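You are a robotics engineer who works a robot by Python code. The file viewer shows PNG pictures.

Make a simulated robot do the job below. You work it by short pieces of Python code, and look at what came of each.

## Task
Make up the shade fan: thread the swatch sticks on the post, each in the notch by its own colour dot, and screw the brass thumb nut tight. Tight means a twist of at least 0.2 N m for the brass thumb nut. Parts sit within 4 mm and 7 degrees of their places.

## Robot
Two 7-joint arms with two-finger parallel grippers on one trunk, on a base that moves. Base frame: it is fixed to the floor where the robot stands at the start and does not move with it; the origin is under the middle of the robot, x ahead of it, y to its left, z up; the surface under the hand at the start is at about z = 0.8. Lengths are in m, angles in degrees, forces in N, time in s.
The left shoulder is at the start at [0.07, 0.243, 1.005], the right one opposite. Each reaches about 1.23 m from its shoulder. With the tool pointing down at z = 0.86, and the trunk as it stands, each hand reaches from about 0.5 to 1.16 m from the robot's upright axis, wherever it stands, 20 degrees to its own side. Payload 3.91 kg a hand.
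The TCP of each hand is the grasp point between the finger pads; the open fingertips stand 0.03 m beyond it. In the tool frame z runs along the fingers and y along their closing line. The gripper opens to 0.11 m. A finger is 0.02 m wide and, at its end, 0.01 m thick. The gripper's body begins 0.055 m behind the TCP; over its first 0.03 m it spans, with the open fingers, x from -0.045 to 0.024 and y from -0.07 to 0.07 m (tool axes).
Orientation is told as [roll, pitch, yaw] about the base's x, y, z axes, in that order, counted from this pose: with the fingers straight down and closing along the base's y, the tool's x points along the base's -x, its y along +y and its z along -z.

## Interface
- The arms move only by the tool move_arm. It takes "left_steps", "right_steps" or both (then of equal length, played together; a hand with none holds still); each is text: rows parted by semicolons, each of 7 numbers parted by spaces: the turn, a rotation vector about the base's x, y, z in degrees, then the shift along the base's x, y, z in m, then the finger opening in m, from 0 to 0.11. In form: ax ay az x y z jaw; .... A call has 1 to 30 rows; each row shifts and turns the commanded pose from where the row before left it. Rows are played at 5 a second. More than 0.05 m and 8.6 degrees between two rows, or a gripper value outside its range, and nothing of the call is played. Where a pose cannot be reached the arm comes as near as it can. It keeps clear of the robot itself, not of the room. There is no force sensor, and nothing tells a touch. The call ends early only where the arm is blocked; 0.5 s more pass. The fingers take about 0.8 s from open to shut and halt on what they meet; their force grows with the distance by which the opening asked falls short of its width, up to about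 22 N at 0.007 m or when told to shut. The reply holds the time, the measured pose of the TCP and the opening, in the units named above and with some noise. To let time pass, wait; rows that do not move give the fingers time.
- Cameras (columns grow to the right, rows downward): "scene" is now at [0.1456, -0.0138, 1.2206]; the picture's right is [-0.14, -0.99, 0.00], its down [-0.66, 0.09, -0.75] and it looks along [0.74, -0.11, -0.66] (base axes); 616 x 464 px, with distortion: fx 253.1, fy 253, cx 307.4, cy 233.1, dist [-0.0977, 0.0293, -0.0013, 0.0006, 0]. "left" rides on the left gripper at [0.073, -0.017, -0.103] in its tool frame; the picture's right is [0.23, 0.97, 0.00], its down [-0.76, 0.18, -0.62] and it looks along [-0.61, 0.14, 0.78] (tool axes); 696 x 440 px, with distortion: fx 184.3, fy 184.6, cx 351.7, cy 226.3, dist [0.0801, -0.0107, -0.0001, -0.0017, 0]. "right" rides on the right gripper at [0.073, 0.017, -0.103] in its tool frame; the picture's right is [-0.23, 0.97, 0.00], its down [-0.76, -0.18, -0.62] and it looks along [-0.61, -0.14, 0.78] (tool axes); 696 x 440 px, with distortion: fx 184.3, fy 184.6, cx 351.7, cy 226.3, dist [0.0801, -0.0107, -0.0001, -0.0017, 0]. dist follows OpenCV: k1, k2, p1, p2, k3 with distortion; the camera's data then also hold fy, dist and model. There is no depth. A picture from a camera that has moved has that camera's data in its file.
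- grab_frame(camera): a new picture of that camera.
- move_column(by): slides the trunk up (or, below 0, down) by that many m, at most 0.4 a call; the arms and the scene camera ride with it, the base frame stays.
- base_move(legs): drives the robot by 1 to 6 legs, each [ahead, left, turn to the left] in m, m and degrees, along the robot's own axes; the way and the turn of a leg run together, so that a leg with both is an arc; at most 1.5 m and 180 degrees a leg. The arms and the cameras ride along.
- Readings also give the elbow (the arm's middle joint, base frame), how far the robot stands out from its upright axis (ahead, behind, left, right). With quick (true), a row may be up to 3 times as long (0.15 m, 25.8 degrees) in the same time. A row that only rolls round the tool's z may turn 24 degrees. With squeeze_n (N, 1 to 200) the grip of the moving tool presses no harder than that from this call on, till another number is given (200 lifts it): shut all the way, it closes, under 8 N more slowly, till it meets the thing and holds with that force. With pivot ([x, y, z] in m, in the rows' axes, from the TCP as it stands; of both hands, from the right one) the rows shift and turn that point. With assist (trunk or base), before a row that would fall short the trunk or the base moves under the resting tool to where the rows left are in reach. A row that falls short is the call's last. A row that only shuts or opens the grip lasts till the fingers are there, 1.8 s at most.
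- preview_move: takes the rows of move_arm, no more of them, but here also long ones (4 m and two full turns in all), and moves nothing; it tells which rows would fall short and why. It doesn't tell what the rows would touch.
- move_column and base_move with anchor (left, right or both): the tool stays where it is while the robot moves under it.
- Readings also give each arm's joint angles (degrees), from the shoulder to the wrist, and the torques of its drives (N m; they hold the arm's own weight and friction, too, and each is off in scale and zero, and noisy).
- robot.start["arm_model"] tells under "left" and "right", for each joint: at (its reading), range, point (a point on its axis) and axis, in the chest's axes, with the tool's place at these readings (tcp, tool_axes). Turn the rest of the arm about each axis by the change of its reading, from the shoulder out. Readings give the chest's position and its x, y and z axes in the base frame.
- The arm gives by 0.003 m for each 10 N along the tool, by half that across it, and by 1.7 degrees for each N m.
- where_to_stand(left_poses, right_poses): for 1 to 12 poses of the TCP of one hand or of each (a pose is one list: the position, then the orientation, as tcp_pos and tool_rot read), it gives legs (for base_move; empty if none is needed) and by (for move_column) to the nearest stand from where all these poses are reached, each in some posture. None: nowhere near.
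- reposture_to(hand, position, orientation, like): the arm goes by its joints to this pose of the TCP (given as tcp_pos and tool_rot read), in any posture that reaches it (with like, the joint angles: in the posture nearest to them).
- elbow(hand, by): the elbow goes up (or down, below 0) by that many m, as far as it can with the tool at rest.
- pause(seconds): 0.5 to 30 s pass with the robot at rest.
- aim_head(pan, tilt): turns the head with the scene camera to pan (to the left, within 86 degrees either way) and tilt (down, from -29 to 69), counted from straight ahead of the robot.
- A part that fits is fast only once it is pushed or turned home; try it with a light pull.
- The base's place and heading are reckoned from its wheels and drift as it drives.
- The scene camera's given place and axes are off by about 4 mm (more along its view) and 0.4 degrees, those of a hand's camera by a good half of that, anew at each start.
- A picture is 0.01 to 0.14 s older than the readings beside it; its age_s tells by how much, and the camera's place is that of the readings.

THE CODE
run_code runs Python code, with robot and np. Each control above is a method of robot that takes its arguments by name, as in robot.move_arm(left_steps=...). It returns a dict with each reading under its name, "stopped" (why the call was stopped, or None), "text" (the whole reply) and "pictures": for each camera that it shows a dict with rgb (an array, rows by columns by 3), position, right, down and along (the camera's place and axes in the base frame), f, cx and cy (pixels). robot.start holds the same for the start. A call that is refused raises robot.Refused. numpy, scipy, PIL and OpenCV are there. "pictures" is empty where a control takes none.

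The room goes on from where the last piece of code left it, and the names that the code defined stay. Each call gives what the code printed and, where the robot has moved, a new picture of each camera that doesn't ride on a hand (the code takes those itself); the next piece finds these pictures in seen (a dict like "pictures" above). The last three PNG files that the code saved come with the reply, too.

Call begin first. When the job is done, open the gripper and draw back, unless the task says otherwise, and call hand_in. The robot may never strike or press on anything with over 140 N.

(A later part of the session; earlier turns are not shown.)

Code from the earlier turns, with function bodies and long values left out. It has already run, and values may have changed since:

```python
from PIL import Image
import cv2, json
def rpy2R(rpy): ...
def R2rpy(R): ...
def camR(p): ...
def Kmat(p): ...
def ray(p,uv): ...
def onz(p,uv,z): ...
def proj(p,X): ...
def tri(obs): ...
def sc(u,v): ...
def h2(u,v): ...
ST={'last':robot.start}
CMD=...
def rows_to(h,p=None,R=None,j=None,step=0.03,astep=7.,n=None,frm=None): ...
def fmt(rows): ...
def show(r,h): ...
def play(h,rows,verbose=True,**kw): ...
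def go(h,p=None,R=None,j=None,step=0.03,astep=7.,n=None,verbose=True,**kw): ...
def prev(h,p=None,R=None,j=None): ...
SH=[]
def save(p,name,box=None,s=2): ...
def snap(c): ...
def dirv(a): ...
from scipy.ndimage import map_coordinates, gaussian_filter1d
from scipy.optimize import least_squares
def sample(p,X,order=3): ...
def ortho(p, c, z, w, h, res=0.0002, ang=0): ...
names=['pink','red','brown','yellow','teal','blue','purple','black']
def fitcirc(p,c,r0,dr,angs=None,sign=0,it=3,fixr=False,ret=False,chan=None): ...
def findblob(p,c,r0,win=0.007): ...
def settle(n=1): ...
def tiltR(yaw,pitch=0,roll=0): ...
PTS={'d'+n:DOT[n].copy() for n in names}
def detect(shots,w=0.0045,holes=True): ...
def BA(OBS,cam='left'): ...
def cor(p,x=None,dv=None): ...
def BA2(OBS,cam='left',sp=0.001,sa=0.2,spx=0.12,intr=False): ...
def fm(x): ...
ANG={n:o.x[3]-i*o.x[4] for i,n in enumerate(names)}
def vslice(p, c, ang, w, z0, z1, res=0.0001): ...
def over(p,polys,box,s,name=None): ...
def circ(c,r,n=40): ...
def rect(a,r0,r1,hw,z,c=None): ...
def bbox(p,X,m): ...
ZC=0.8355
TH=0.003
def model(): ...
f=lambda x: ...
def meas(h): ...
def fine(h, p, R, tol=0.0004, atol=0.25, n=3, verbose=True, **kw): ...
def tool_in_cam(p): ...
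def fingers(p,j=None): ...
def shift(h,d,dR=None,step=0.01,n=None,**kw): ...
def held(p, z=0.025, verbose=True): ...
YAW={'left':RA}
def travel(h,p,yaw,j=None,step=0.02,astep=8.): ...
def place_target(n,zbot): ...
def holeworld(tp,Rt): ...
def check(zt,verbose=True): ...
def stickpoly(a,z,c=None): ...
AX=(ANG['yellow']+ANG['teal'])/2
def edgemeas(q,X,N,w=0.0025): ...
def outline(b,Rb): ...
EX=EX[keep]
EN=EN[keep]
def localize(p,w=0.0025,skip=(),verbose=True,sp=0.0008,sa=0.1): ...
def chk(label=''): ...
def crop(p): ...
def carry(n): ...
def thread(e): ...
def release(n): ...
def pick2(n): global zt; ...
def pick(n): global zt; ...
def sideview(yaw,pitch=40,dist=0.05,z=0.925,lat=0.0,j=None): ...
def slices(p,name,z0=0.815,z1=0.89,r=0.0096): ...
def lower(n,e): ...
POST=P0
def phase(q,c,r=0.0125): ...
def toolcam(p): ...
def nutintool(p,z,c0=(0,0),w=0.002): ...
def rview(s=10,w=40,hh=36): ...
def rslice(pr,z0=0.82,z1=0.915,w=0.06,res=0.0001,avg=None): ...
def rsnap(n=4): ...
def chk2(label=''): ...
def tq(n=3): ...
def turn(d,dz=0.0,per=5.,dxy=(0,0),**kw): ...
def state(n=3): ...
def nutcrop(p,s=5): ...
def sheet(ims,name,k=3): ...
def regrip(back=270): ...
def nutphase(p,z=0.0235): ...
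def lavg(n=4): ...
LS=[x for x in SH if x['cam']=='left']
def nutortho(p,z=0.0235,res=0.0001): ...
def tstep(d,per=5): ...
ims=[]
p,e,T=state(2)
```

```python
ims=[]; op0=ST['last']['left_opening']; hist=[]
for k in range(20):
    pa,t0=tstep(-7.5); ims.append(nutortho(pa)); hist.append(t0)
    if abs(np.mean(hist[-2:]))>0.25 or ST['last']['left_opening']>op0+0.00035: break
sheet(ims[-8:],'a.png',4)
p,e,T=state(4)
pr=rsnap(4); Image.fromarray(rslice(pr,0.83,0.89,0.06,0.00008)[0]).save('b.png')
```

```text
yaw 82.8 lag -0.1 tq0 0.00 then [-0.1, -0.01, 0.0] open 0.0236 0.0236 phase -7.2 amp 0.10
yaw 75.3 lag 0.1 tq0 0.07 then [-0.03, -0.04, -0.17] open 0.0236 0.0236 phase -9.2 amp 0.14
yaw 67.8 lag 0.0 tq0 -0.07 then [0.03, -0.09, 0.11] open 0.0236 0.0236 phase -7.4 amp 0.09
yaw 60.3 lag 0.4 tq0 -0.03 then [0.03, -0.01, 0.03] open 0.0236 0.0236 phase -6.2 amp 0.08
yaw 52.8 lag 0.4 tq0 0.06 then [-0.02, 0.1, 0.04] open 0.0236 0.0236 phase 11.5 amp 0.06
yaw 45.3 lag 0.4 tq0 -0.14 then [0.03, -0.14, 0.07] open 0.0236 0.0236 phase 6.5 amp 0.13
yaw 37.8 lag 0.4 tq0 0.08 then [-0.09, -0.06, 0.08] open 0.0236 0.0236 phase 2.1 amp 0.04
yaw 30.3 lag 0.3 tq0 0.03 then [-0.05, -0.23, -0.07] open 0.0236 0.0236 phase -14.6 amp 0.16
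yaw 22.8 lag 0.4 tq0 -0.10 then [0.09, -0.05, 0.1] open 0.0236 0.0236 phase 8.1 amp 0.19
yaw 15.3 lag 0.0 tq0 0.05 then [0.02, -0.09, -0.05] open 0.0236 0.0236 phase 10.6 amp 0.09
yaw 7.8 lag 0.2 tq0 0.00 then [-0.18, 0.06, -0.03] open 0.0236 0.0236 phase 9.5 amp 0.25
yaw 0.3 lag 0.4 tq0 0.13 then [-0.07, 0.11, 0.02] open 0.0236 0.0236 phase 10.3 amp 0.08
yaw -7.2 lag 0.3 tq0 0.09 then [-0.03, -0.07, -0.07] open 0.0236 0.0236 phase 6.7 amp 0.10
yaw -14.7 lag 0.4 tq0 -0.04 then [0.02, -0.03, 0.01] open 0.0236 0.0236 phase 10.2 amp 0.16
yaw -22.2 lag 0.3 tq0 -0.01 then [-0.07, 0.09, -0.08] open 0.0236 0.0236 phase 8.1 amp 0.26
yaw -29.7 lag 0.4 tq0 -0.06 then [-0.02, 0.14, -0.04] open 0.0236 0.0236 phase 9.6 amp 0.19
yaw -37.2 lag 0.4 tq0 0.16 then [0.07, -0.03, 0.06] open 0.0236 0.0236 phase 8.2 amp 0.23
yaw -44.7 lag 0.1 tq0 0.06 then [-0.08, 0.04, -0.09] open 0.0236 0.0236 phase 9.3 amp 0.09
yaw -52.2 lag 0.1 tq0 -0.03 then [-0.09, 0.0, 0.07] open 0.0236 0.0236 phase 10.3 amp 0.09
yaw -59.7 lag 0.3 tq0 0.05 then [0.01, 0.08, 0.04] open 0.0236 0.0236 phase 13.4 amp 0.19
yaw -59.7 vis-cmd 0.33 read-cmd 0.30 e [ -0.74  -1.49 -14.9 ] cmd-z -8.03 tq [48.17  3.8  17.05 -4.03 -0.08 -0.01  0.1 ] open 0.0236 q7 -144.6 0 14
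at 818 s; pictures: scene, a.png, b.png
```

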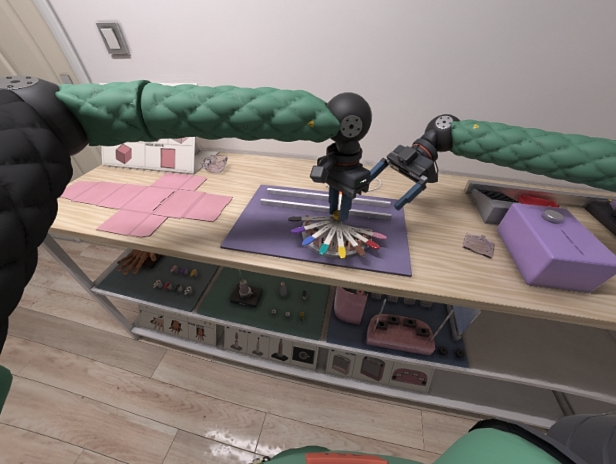

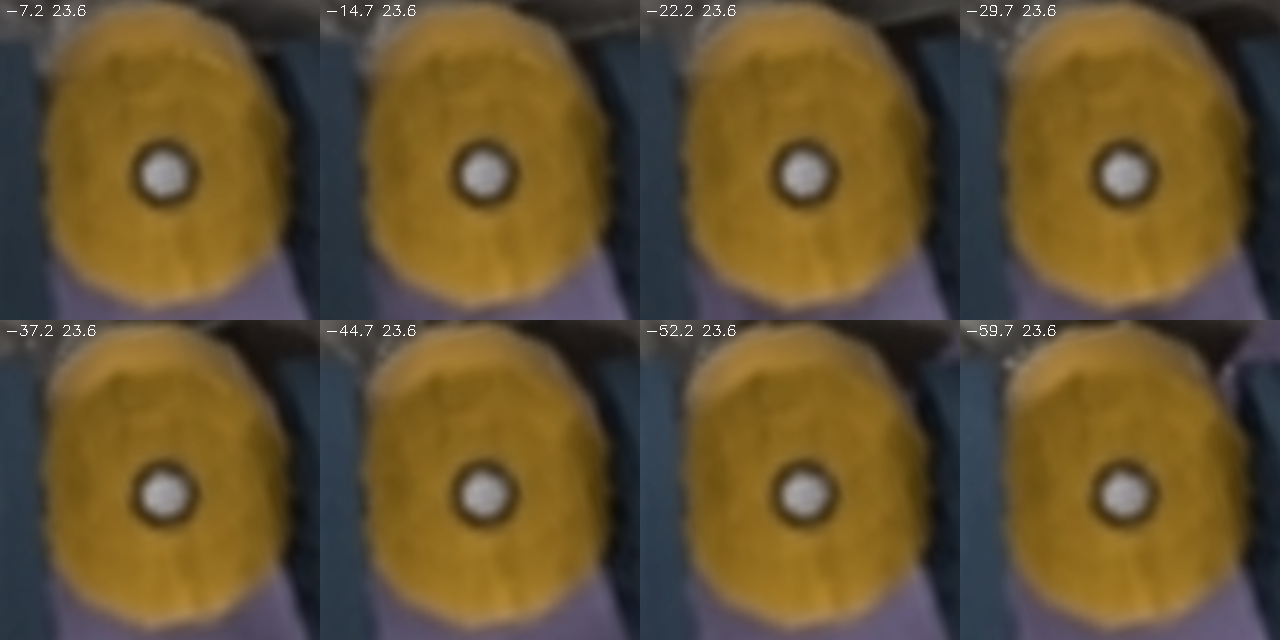

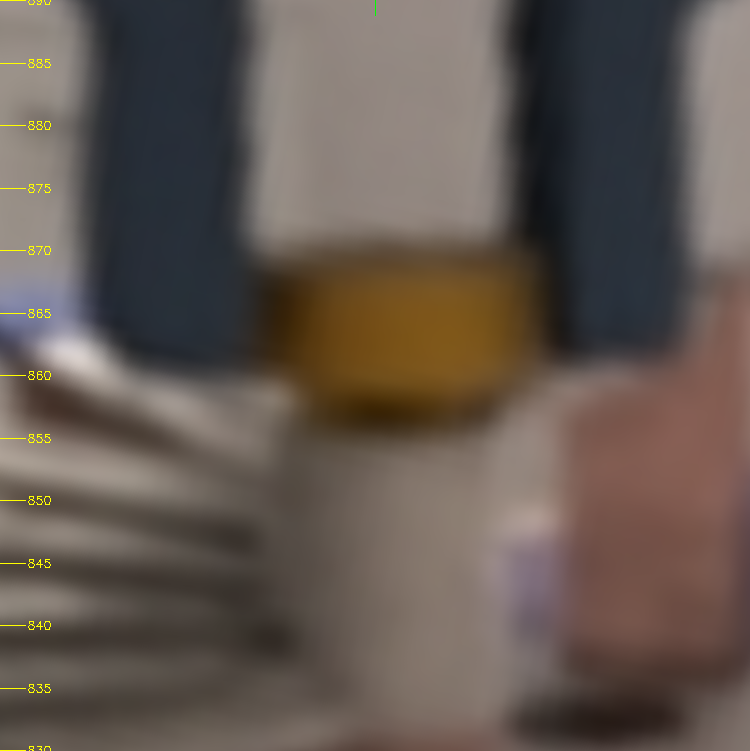

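```python
RS=[x for x in SH if x['cam']=='right']
print([(x['id'],round(R2rpy(x['left_cmd']['R'])[2])) for x in RS])
def rwide(pr):
    q=cor(RS[2]); q['rgb']=pr['rgb']; v=POST-q['position'][:2]; a=np.degrees(np.arctan2(v[1],v[0]))
    return vslice(q,POST-0.045*dirv(a-90),a-90,0.24,0.81,0.885,0.00018)
Image.fromarray(np.vstack([rwide(RS[2]),rwide(RS[-6]),rwide(RS[-1])])).save('a.png')
```

```text
[(159, 60), (160, 60), (162, 160), (163, 160), (167, 160), (169, 160), (171, 160), (173, 160), (175, 160), (177, 160), (179, 160), (181, 160), (183, 160), (185, 160), (187, 160), (189, 160), (191, 160), (193, 160), (195, 140), (197, 120), (199, 100), (201, 80), (203, 60), (205, 40), (207, 20), (209, 0), (211, -20), (213, -40), (215, -60), (217, -150), (231, 45), (240, -75), (255, 30), (266, -70), (284, 60), (302, -67), (309, 150), (317, -60)]
at 818 s; pictures: a.png
```

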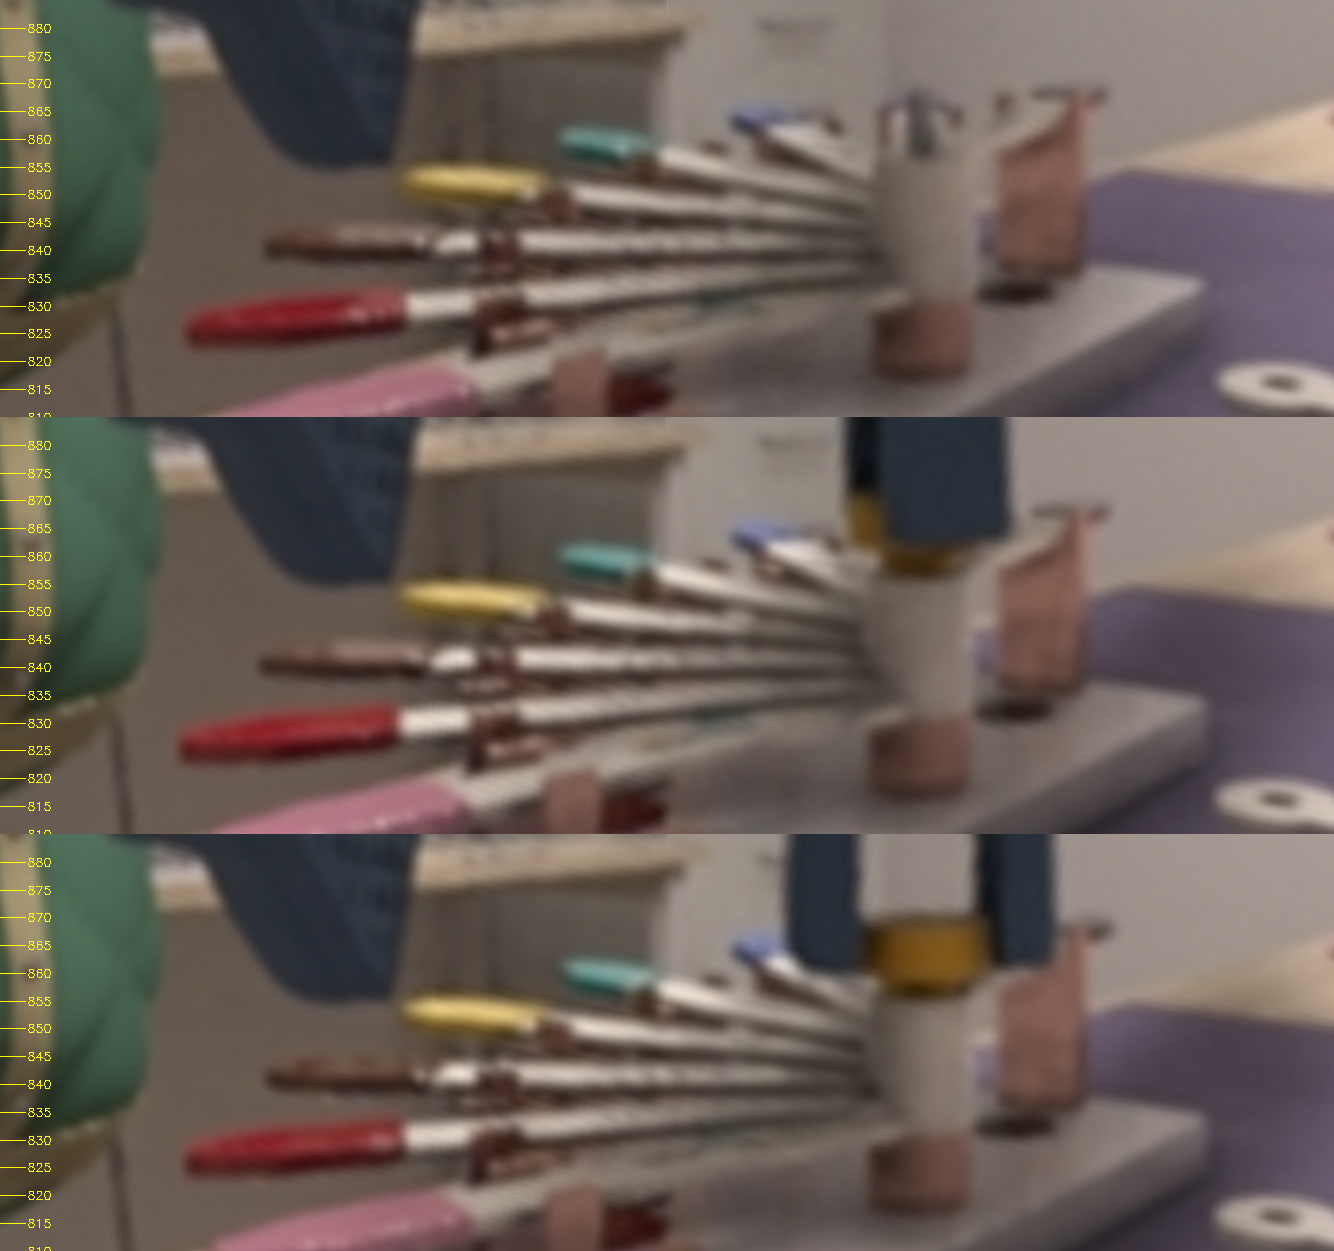

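```python
p,e,T0=regrip(240)
shift('left',np.r_[-0.6*e[:2],-0.0128-e[2]]); p,e,T=state(3)
go('left',j=0.0,squeeze_n=16,verbose=False); p,e,T=state(4); op0=ST['last']['left_opening']
ims=[]; hist=[]
for k in range(24):
    pa,t0=tstep(-7.5); ims.append(nutortho(pa)); hist.append(t0); op0=min(op0,ST['last']['left_opening'])
    if abs(np.mean(hist[-2:]))>0.25 or ST['last']['left_opening']>op0+0.00035: break
sheet(ims[-8:],'a.png',4)
p,e,T=state(6)
pr=rsnap(4); Image.fromarray(rwide(pr)).save('b.png')
```

```text
yaw 180.3 vis-cmd 0.29 read-cmd 0.00 e [ -0.22  -0.24 -11.75] cmd-z -8.19 tq [44.43  6.4  13.91 -7.63  0.04 -0.36  0.02] open 0.0397 q7 88.3 1 34
yaw 180.3 vis-cmd 0.25 read-cmd 0.00 e [ -0.12  -0.56 -12.87] cmd-z -8.11 tq [44.32  6.06 14.41 -7.83  0.04 -0.33  0.04] open 0.0397 q7 88.4 2 34
yaw 180.3 vis-cmd 0.19 read-cmd 0.00 e [  0.23  -0.19 -13.02] cmd-z -7.96 tq [43.69  5.32 13.68 -6.02  0.56  0.06  0.04] open 0.0251 q7 88.2 1 34
yaw 172.8 lag 0.1 tq0 0.04 then [0.07, 0.0, 0.05] open 0.0244 0.0243 phase -2.9 amp 0.10
yaw 165.3 lag -0.2 tq0 0.19 then [0.02, -0.04, -0.04] open 0.0236 0.0236 phase 5.0 amp 0.13
yaw 157.8 lag 0.2 tq0 0.10 then [-0.11, -0.13, 0.04] open 0.0236 0.0236 phase 6.8 amp 0.13
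yaw 150.3 lag 0.1 tq0 -0.05 then [-0.04, 0.04, -0.06] open 0.0236 0.0236 phase 5.7 amp 0.16
yaw 142.8 lag 0.0 tq0 -0.18 then [0.03, 0.02, 0.02] open 0.0236 0.0236 phase 6.9 amp 0.18
yaw 135.3 lag 0.2 tq0 -0.07 then [0.0, -0.07, -0.06] open 0.0236 0.0236 phase 7.1 amp 0.15
yaw 127.8 lag 0.1 tq0 0.06 then [0.08, 0.04, -0.02] open 0.0236 0.0236 phase 7.0 amp 0.18
yaw 120.3 lag 0.0 tq0 0.01 then [-0.08, 0.04, -0.07] open 0.0236 0.0236 phase 8.1 amp 0.17
yaw 112.8 lag 0.1 tq0 -0.02 then [-0.08, -0.04, 0.09] open 0.0236 0.0236 phase 7.7 amp 0.17
yaw 105.3 lag 0.3 tq0 0.06 then [-0.11, 0.04, -0.05] open 0.0236 0.0236 phase 7.4 amp 0.15
yaw 97.8 lag 0.3 tq0 -0.08 then [-0.04, 0.04, 0.12] open 0.0236 0.0236 phase 7.9 amp 0.15
yaw 90.3 lag 0.4 tq0 0.19 then [-0.05, 0.02, 0.0] open 0.0236 0.0236 phase 8.1 amp 0.15
yaw 82.8 lag 0.3 tq0 -0.04 then [-0.14, -0.07, 0.21] open 0.0236 0.0236 phase 7.8 amp 0.14
yaw 75.3 lag 0.3 tq0 0.06 then [-0.03, -0.01, 0.03] open 0.0236 0.0236 phase 7.9 amp 0.16
yaw 67.8 lag 0.5 tq0 0.04 then [0.01, 0.06, -0.05] open 0.0236 0.0236 phase 6.8 amp 0.17
yaw 60.3 lag 0.4 tq0 0.06 then [0.01, -0.04, 0.0] open 0.0236 0.0236 phase 6.5 amp 0.21
yaw 52.8 lag 0.2 tq0 0.00 then [-0.08, -0.01, -0.08] open 0.0236 0.0236 phase 6.4 amp 0.30
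yaw 45.3 lag 0.3 tq0 0.17 then [-0.02, -0.11, -0.04] open 0.0236 0.0236 phase 4.2 amp 0.34
yaw 37.8 lag 0.0 tq0 -0.11 then [-0.01, 0.03, -0.02] open 0.0236 0.0236 phase -0.6 amp 0.13
yaw 30.3 lag 0.4 tq0 0.01 then [-0.08, 0.04, -0.06] open 0.0236 0.0236 phase -13.3 amp 0.08
yaw 22.8 lag 0.5 tq0 0.08 then [-0.07, 0.02, 0.07] open 0.0236 0.0236 phase 5.6 amp 0.25
yaw 15.3 lag 0.4 tq0 0.23 then [-0.04, -0.08, -0.02] open 0.0236 0.0236 phase 3.4 amp 0.15
yaw 7.8 lag 0.5 tq0 0.21 then [-0.14, -0.08, -0.13] open 0.0236 0.0236 phase 5.5 amp 0.16
yaw 0.3 lag 0.3 tq0 0.06 then [-0.04, -0.03, -0.02] open 0.0236 0.0236 phase 5.1 amp 0.25
yaw 0.3 vis-cmd 0.33 read-cmd 0.20 e [  0.35   0.17 -12.84] cmd-z -8.15 tq [48.17  2.12 18.01 -4.92 -0.08 -0.72 -0.05] open 0.0236 q7 -85.3 0 20
at 889 s; pictures: scene, a.png, b.png
```

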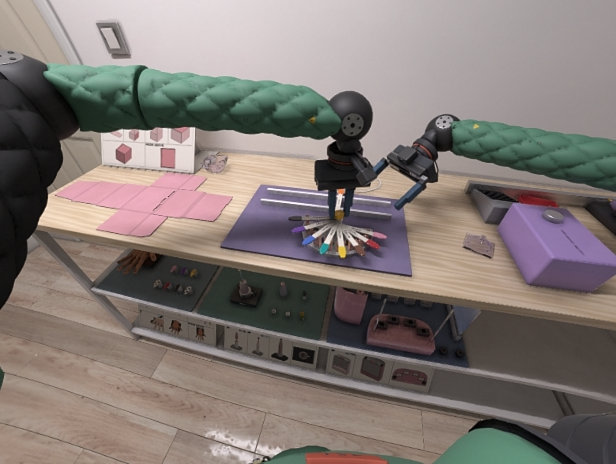

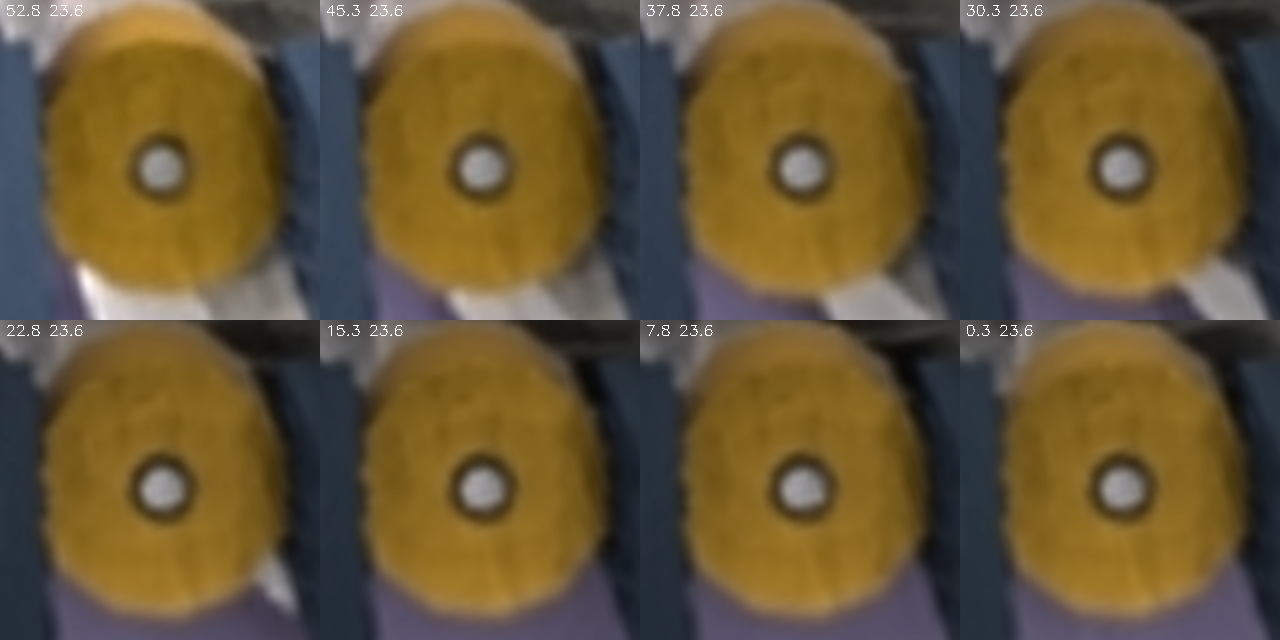

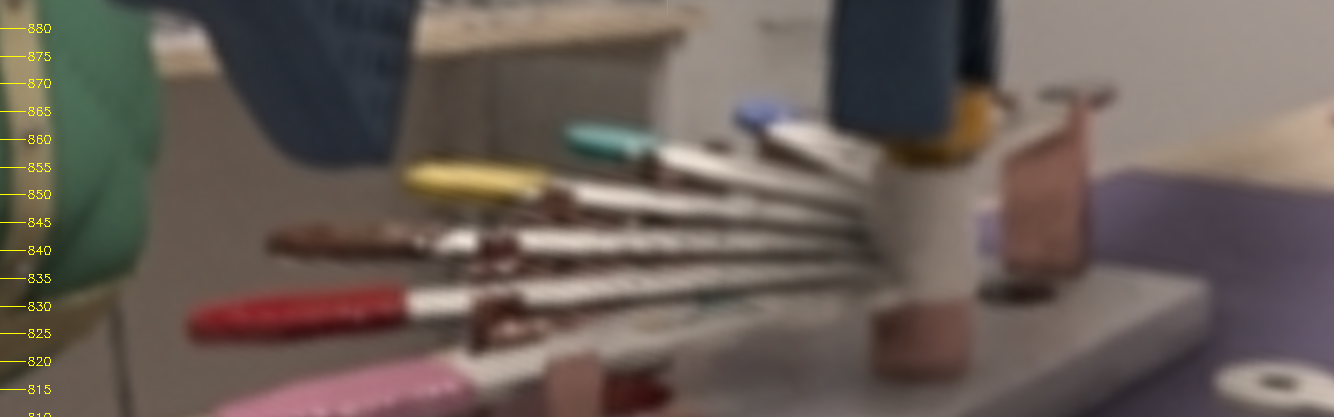

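```python
ims=[]
go('left',j=0.032,verbose=False)
go('left',j=0.0,squeeze_n=3,verbose=False); settle(2); print(ST['last']['left_opening'])
pa=lavg(); pa['left_cmd']=dict(CMD['left']); pa['left_j']=ST['last']['left_opening']; ims.append(nutortho(pa))
for k in range(7):
    pa,t0=tstep(-5); ims.append(nutortho(pa))
sheet(ims,'a.png',4)
```

```text
0.024
yaw -4.7 lag 0.2 tq0 -0.03 then [0.02, -0.02, 0.0] open 0.0248 0.0248 phase 4.4 amp 0.05
yaw -9.7 lag 0.4 tq0 0.00 then [-0.08, -0.09, 0.04] open 0.025 0.025 phase -13.0 amp 0.09
yaw -14.7 lag 0.4 tq0 -0.04 then [-0.03, 0.01, -0.01] open 0.0257 0.0254 phase 0.9 amp 0.04
yaw -19.7 lag 0.1 tq0 -0.01 then [0.06, 0.11, -0.08] open 0.0261 0.0258 phase 4.9 amp 0.07
yaw -24.7 lag 0.3 tq0 0.19 then [-0.02, 0.08, 0.11] open 0.0259 0.0258 phase 1.3 amp 0.09
yaw -29.7 lag 0.2 tq0 0.03 then [0.01, -0.05, 0.15] open 0.0257 0.0258 phase 11.3 amp 0.04
yaw -34.7 lag 0.2 tq0 0.16 then [-0.05, 0.05, 0.06] open 0.025 0.025 phase 5.9 amp 0.08
at 907 s; pictures: scene, a.png
```

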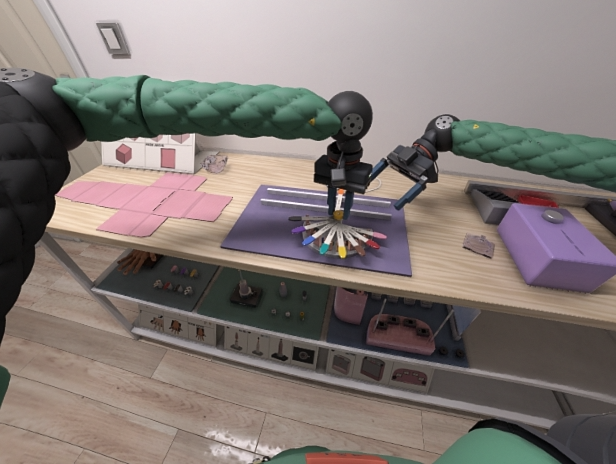

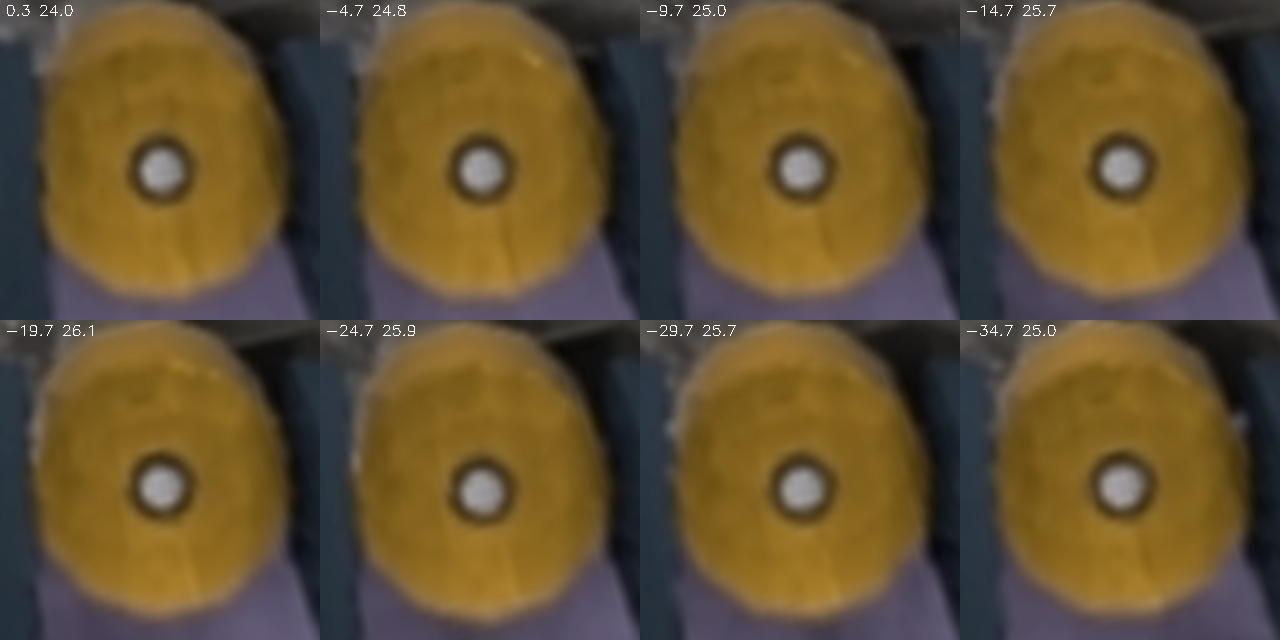

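```python
p,e,T0=regrip(225)
shift('left',np.r_[-0.6*e[:2],-0.0135-e[2]]); p,e,T=state(2)
def gauge(F,n=8,d=-5,stop_on_follow=4):
    if ST['last']['left_opening']<0.03: go('left',j=0.032,verbose=False)
    go('left',j=0.0,squeeze_n=F,verbose=False); settle(1); ops=[ST['last']['left_opening']]; tq_=[]; lag=[]
    for k in range(n):
        r=turn(d,0,per=5); ops.append(r['left_opening']); tq_.append(r['left_joint torques'][6]); lag.append((r['left_tool_rot'][2]-YAW['left']+180)%360-180)
        if stop_on_follow and len(ops)>stop_on_follow and np.ptp(ops[-stop_on_follow:])<0.00015: break
    print('F',F,'yaw',YAW['left'],'open',np.round(np.array(ops)*1000,1),'tq',tq_,'mean %.2f'%np.mean(tq_),'lag %.2f'%np.mean(lag))
gauge(6,10); gauge(9,10)
```

```text
yaw 190.3 vis-cmd 0.56 read-cmd 0.20 e [-0.16  0.23 -8.28] cmd-z -9.71 tq [43.86  6.68 13.44 -7.89  0.09 -0.34  0.01] open 0.0402 q7 97.8 1 34
yaw 190.3 vis-cmd 0.54 read-cmd 0.20 e [  0.01  -0.25 -13.66] cmd-z -9.55 tq [43.92  6.7  13.8  -7.84  0.11 -0.43  0.04] open 0.0402 q7 98.0 1 33
F 6 yaw 155.3 open [24.9 24.5 23.8 23.8 23.9 24.  24.  24. ] tq [-0.01, 0.08, -0.12, 0.01, -0.09, 0.09, -0.14] mean -0.03 lag 0.17
F 9 yaw 115.30000000000001 open [24.3 24.2 24.3 25.  25.1 25.2 25.3 25.3 25.2] tq [-0.06, -0.05, -0.04, -0.03, -0.1, -0.01, -0.04, -0.05] mean -0.05 lag 0.22
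at 929 s; pictures: scene
```

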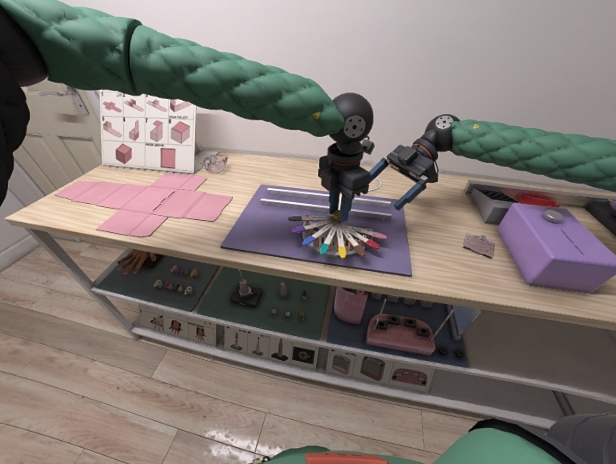

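```python
def baserot(p):
    # base pose from its back edge, in the world as given by the camera reading and the orange stick
    q=cor(p,dv=np.zeros(6)); o=fitcirc(q,PTS['horange'],0.0031,0.002,it=3,sign=1)
    off=np.zeros(3) if o is None or o[3]<0.8 else PTS['horange']-o[0]
    q=cor(p,dv=np.r_[0,0,0,off])
    d,st,ok=edgemeas(q,EX,EN,0.004)
    t=(EX[:,:2]-POST)@dirv(AX+90); back=(EN[:,:2]@dirv(AX)<-0.9)&ok
    o2=least_squares(lambda x:(x[0]+x[1]*t[back]-d[back])*1000,[0,0],loss='cauchy',f_scale=0.2,x_scale=1e-3)
    side=[np.median(d[ok&(EN[:,:2]@dirv(AX+90)*s>0.9)])*1000 if (ok&(EN[:,:2]@dirv(AX+90)*s>0.9)).any() else np.nan for s in [-1,1]]
    return round(np.degrees(o2.x[1]),2),round(o2.x[0]*1000,2),np.round(side,1),int(back.sum())
LS=[x for x in SH if x['cam']=='left']
for x in LS[140:]:
    y=R2rpy(x['left_cmd']['R'])[2]
    if (y>115 or y<-165) and x['id']%3==0: print(x['id'],round(y),baserot(x))
p=snap('left'); print('now',baserot(p))
pr=rsnap(4); Image.fromarray(np.vstack([rwide(RS[2]),rwide(pr)])).save('b.png')
```

```text
150 160 (np.float64(-0.1), np.float64(0.46), array([-1. , -1.1]), 28)
165 160 (np.float64(0.1), np.float64(-0.19), array([0.3, 0.1]), 28)
168 160 (np.float64(0.06), np.float64(0.01), array([-0. , -0.3]), 28)
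174 160 (np.float64(0.04), np.float64(0.32), array([-0.5, -0.8]), 28)
180 160 (np.float64(0.1), np.float64(0.12), array([-0.1, -0.2]), 28)
186 160 (np.float64(0.22), np.float64(0.03), array([-0. , -0.5]), 28)
192 160 (np.float64(0.37), np.float64(0.07), array([-0.5, -0.5]), 28)
222 165 (np.float64(0.24), np.float64(-0.11), array([-0.2,  0.1]), 28)
225 120 (np.float64(0.07), np.float64(0.15), array([-0.1, -0.4]), 28)
246 150 (np.float64(-0.1), np.float64(0.68), array([-0.5, -0.1]), 28)
270 -170 (np.float64(-0.35), np.float64(-0.08), array([-0.5,  0. ]), 28)
273 160 (np.float64(-0.35), np.float64(-0.26), array([-0.4, -0.1]), 28)
276 130 (np.float64(-0.24), np.float64(-0.4), array([0. , 0.5]), 28)
303 173 (np.float64(-0.46), np.float64(0.49), array([-0.3,  0.6]), 28)
306 165 (np.float64(-0.32), np.float64(0.82), array([-0.8, -0.2]), 28)
312 138 (np.float64(-0.3), np.float64(0.63), array([-0.4,  0.3]), 28)
318 -180 (np.float64(-0.48), np.float64(-0.16), array([0.1, 0.3]), 28)
324 -170 (np.float64(-0.63), np.float64(0.39), array([-0.2,  0.4]), 28)
now (np.float64(-0.56), np.float64(0.34), array([-0.1,  0. ]), 28)
at 929 s; pictures: b.png
```

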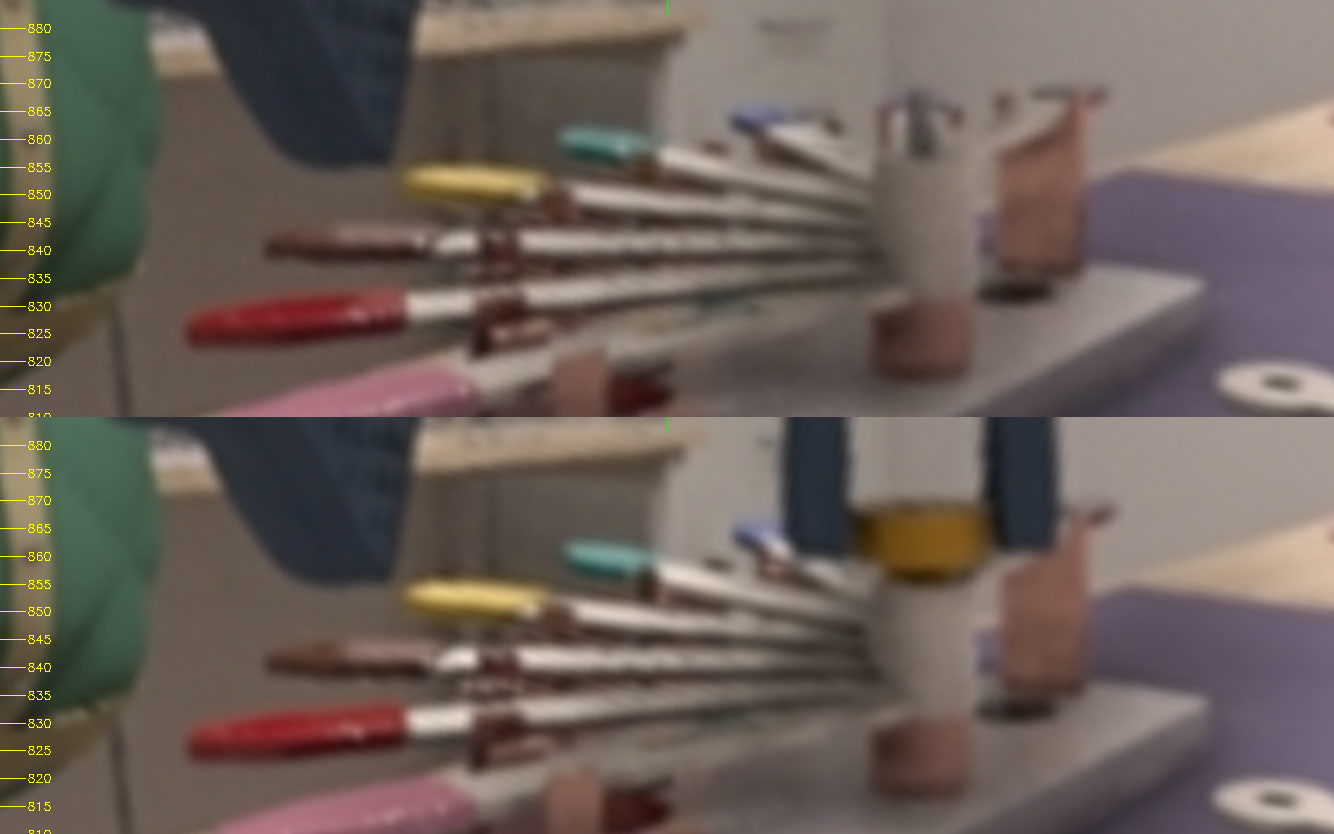

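```python
p,e,T0=regrip(85)
shift('left',np.r_[-0.6*e[:2],-0.0138-e[2]]); p,e,T=state(2)
def tighten(F,n,d=-5,regrab=True,maxrot=1.5):
    if regrab:
        if ST['last']['left_opening']<0.03: go('left',j=0.032,verbose=False)
        go('left',j=0.0,squeeze_n=F,verbose=False); settle(1)
    b0=baserot(snap('left'))[0]; print('open',ST['last']['left_opening'],'base',b0)
    ims=[]
    for k in range(n):
        r=turn(d,0,per=5); T=tq(3); pa=lavg(3); pa['left_cmd']=dict(CMD['left']); pa['left_j']=r['left_opening']; b=baserot(pa); ims.append(nutortho(pa))
        print('yaw %.1f open %.1f tq0 %.2f rest %.2f lag %.1f'%(YAW['left'],r['left_opening']*1000,r['left_joint torques'][6],T[6],(r['left_tool_rot'][2]-YAW['left']+180)%360-180),'base %.2f %.2f'%b[:2],'phase %.1f %.2f'%nutphase(pa))
        if abs(b[0]-b0)>maxrot: print('base turns'); break
    sheet(ims[-12:],'a.png',4)
tighten(16,14)
```

```text
yaw 200.3 vis-cmd 0.04 read-cmd -0.00 e [ -0.85  -0.09 -10.05] cmd-z -10.16 tq [43.57  6.83 13.22 -7.99  0.08 -0.24  0.  ] open 0.04 q7 106.9 1 32
yaw 200.3 vis-cmd 0.03 read-cmd -0.00 e [  0.24   0.03 -13.65] cmd-z -10.30 tq [44.19  7.35 13.59 -7.74  0.12 -0.26 -0.04] open 0.04 q7 106.9 1 28
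open 0.0244 base -0.17
yaw 195.3 open 23.7 tq0 -0.02 rest -0.04 lag -0.1 base -0.57 0.70 phase -11.1 0.12
yaw 190.3 open 23.6 tq0 0.03 rest -0.04 lag 0.3 base 0.32 1.57 phase -8.1 0.13
yaw 185.3 open 23.6 tq0 -0.01 rest -0.10 lag 0.3 base -0.72 0.56 phase -6.5 0.11
yaw 180.3 open 23.6 tq0 -0.22 rest -0.09 lag 0.5 base -0.77 0.70 phase -7.1 0.12
yaw 175.3 open 23.6 tq0 -0.03 rest -0.05 lag 0.5 base -0.79 0.58 phase -6.6 0.13
yaw 170.3 open 23.6 tq0 -0.09 rest -0.07 lag 0.2 base 0.73 1.96 phase -5.5 0.12
yaw 165.3 open 23.6 tq0 -0.16 rest -0.02 lag 0.3 base 0.82 2.01 phase -5.2 0.13
yaw 160.3 open 23.6 tq0 -0.17 rest -0.03 lag 0.4 base -0.63 0.51 phase -5.5 0.10
yaw 155.3 open 23.6 tq0 0.04 rest -0.03 lag 0.6 base -0.81 0.46 phase -5.7 0.13
yaw 150.3 open 23.6 tq0 -0.16 rest -0.05 lag 0.5 base -0.71 0.45 phase -5.1 0.14
yaw 145.3 open 23.6 tq0 -0.14 rest -0.09 lag 0.8 base -0.79 0.50 phase -4.2 0.12
yaw 140.3 open 23.6 tq0 -0.13 rest -0.02 lag 0.5 base -0.82 0.77 phase -4.3 0.13
yaw 135.3 open 23.6 tq0 -0.21 rest -0.02 lag 0.5 base -0.77 0.51 phase -4.8 0.11
yaw 130.3 open 23.6 tq0 -0.13 rest -0.09 lag 0.6 base -0.65 0.53 phase -4.2 0.11
at 968 s; pictures: scene, a.png
```

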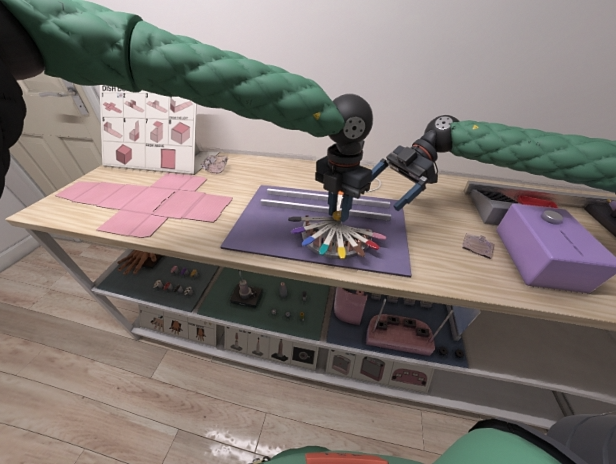

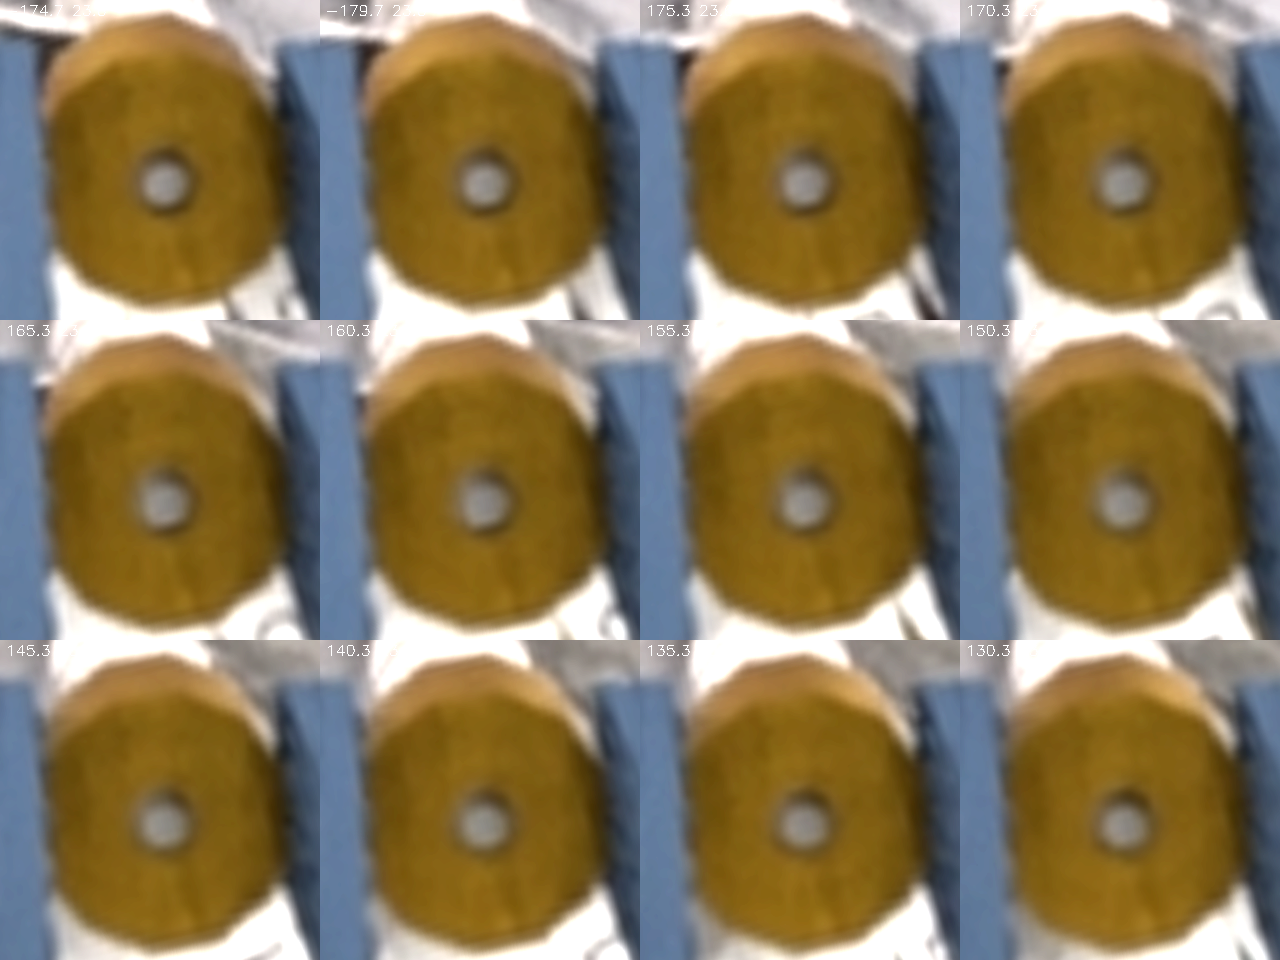

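```python
tighten(16,8,regrab=False)
pr=rsnap(4); Image.fromarray(np.vstack([rwide(RS[2]),rwide(pr)])).save('b.png')
```

```text
open 0.0236 base -0.66
yaw 125.3 open 23.6 tq0 -0.10 rest -0.03 lag 0.6 base -0.82 0.56 phase -4.2 0.14
yaw 120.3 open 23.6 tq0 -0.03 rest -0.09 lag 0.8 base -0.80 0.39 phase -4.2 0.10
yaw 115.3 open 23.6 tq0 -0.18 rest -0.14 lag 0.6 base -0.71 0.34 phase -4.8 0.07
yaw 110.3 open 23.6 tq0 -0.18 rest -0.09 lag 0.7 base 0.46 1.84 phase -5.7 0.11
yaw 105.3 open 23.6 tq0 -0.12 rest -0.10 lag 0.5 base -0.52 0.22 phase -6.5 0.11
yaw 100.3 open 24.1 tq0 -0.14 rest -0.11 lag 0.4 base -0.47 0.49 phase -4.5 0.11
yaw 95.3 open 24.3 tq0 -0.05 rest -0.12 lag 0.5 base 0.28 0.95 phase -1.2 0.11
yaw 90.3 open 25.2 tq0 -0.14 rest -0.07 lag 0.5 base -0.86 1.80 phase 4.0 0.13
at 984 s; pictures: scene, a.png, b.png
```

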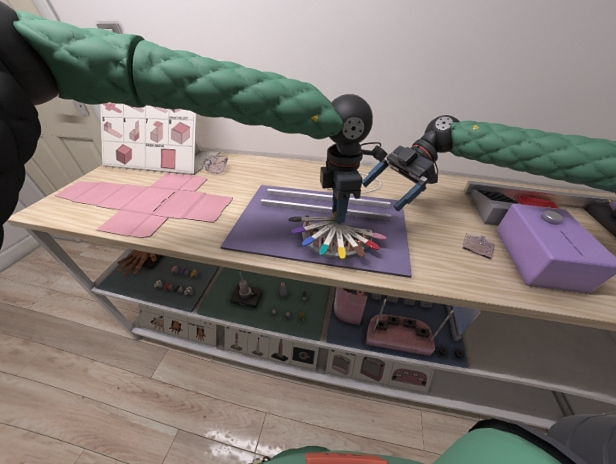

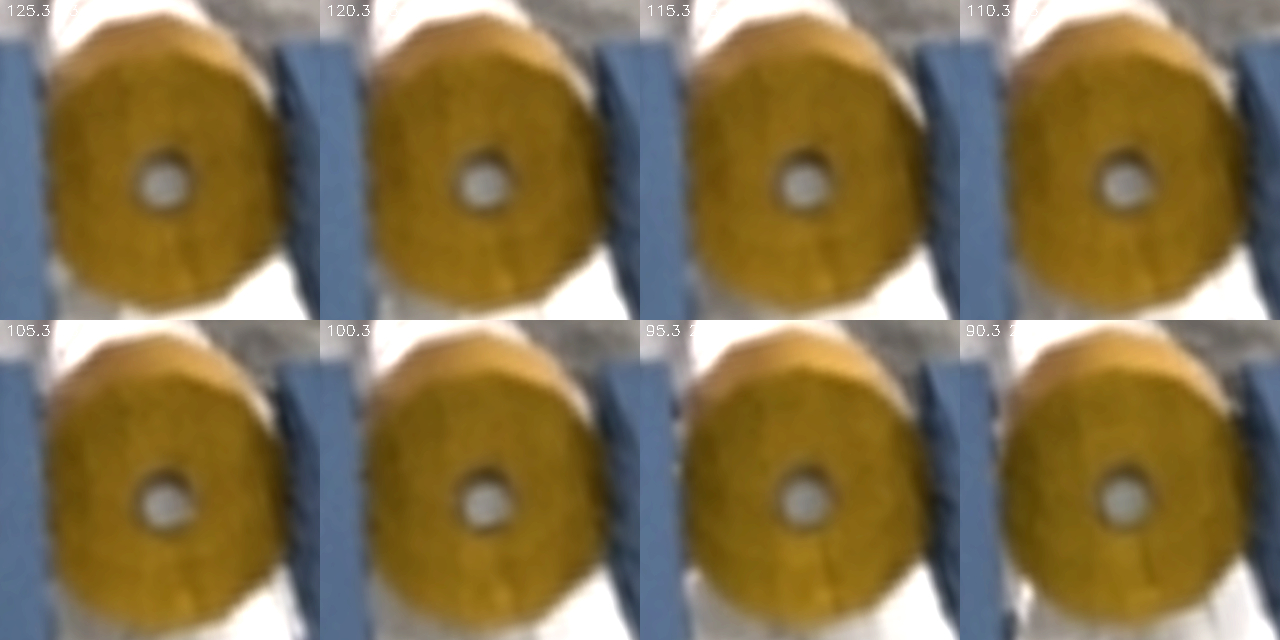

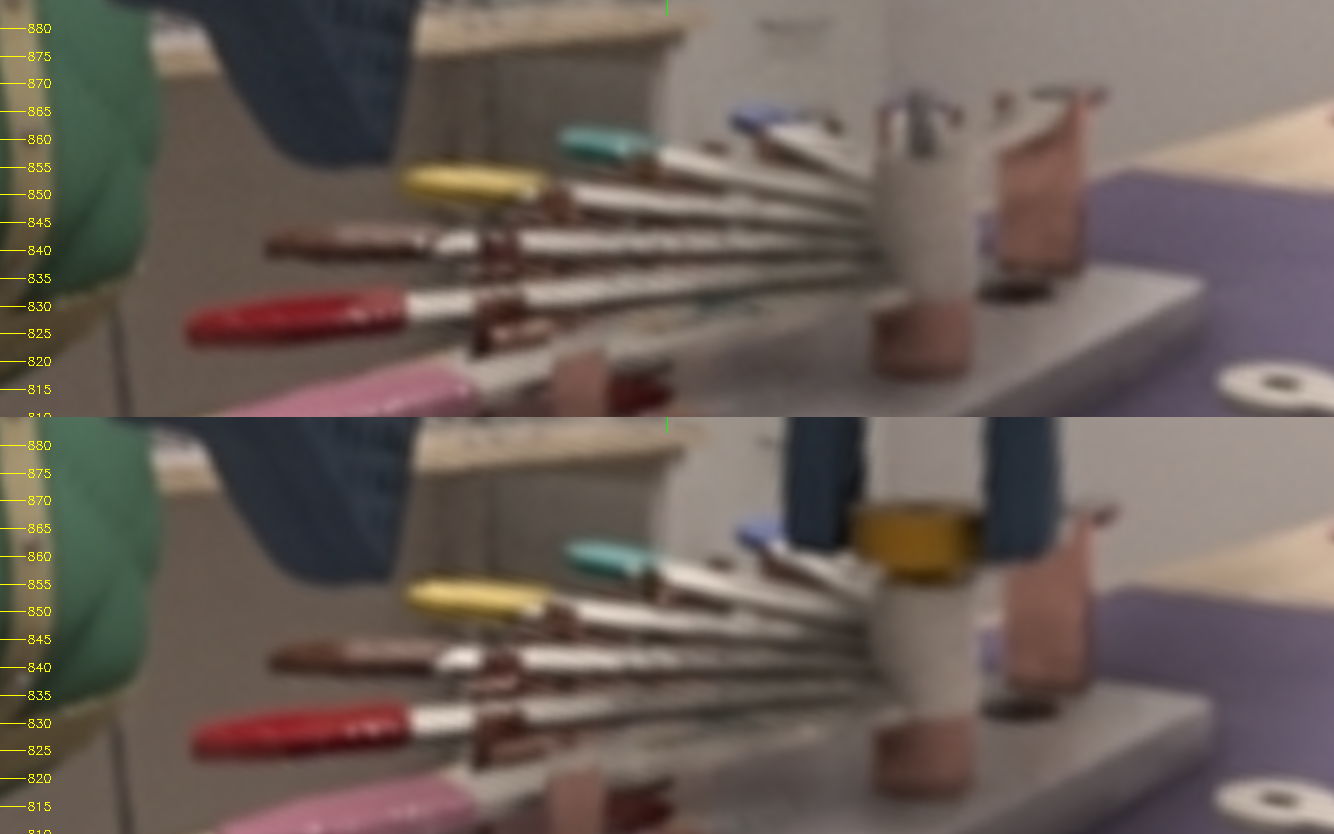

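```python
p,e,T0=regrip(100)
shift('left',np.r_[-0.5*e[:2],-0.0145-e[2]]); p,e,T=state(6)
tighten(200,14)
pr=rsnap(4); Image.fromarray(np.vstack([rwide(RS[2]),rwide(pr)])).save('b.png')
```

```text
yaw 190.3 vis-cmd 0.53 read-cmd 0.00 e [  0.09  -0.33 -10.65] cmd-z -10.31 tq [43.51  6.38 14.16 -8.15  0.11 -0.28 -0.03] open 0.0398 q7 97.8 1 33
yaw 190.3 vis-cmd 0.74 read-cmd -0.10 e [  0.2   -0.31 -14.2 ] cmd-z -10.61 tq [44.29  6.79 13.65 -8.05  0.07 -0.25 -0.02] open 0.0398 q7 97.9 1 32
open 0.0234 base -0.79
yaw 185.3 open 23.4 tq0 -0.16 rest -0.10 lag 0.6 base -0.81 0.57 phase -4.9 0.16
yaw 180.3 open 23.4 tq0 -0.26 rest -0.14 lag 0.9 base -0.87 0.54 phase -6.1 0.14
yaw 175.3 open 24.1 tq0 -0.28 rest -0.23 lag 1.0 base -0.88 0.43 phase -1.0 0.15
yaw 170.3 open 24.5 tq0 -0.21 rest -0.14 lag 0.5 base -0.91 0.46 phase 4.2 0.13
yaw 165.3 open 24.7 tq0 -0.21 rest -0.20 lag 0.8 base 0.49 2.37 phase 9.8 0.13
yaw 160.3 open 25.3 tq0 -0.16 rest -0.08 lag 0.5 base 0.57 2.21 phase 14.7 0.14
yaw 155.3 open 25.3 tq0 -0.16 rest -0.01 lag 0.4 base -0.85 0.65 phase -11.3 0.16
yaw 150.3 open 24.7 tq0 0.05 rest -0.09 lag 0.1 base -0.96 0.81 phase -5.6 0.13
yaw 145.3 open 24.1 tq0 0.17 rest 0.04 lag 0.5 base -1.01 1.01 phase -0.3 0.15
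yaw 140.3 open 23.5 tq0 0.22 rest -0.00 lag 0.0 base -1.03 0.89 phase 6.1 0.14
yaw 135.3 open 23.6 tq0 -0.36 rest -0.33 lag 0.7 base -1.01 0.88 phase 8.6 0.18
yaw 130.3 open 24.2 tq0 -0.34 rest -0.31 lag 0.6 base 0.30 2.30 phase 12.9 0.13
yaw 125.3 open 24.6 tq0 -0.30 rest -0.20 lag 0.6 base -0.98 0.79 phase -11.4 0.07
yaw 120.3 open 25.1 tq0 -0.09 rest -0.18 lag 0.6 base -1.00 0.87 phase -5.2 0.09
at 1023 s; pictures: scene, a.png, b.png
```

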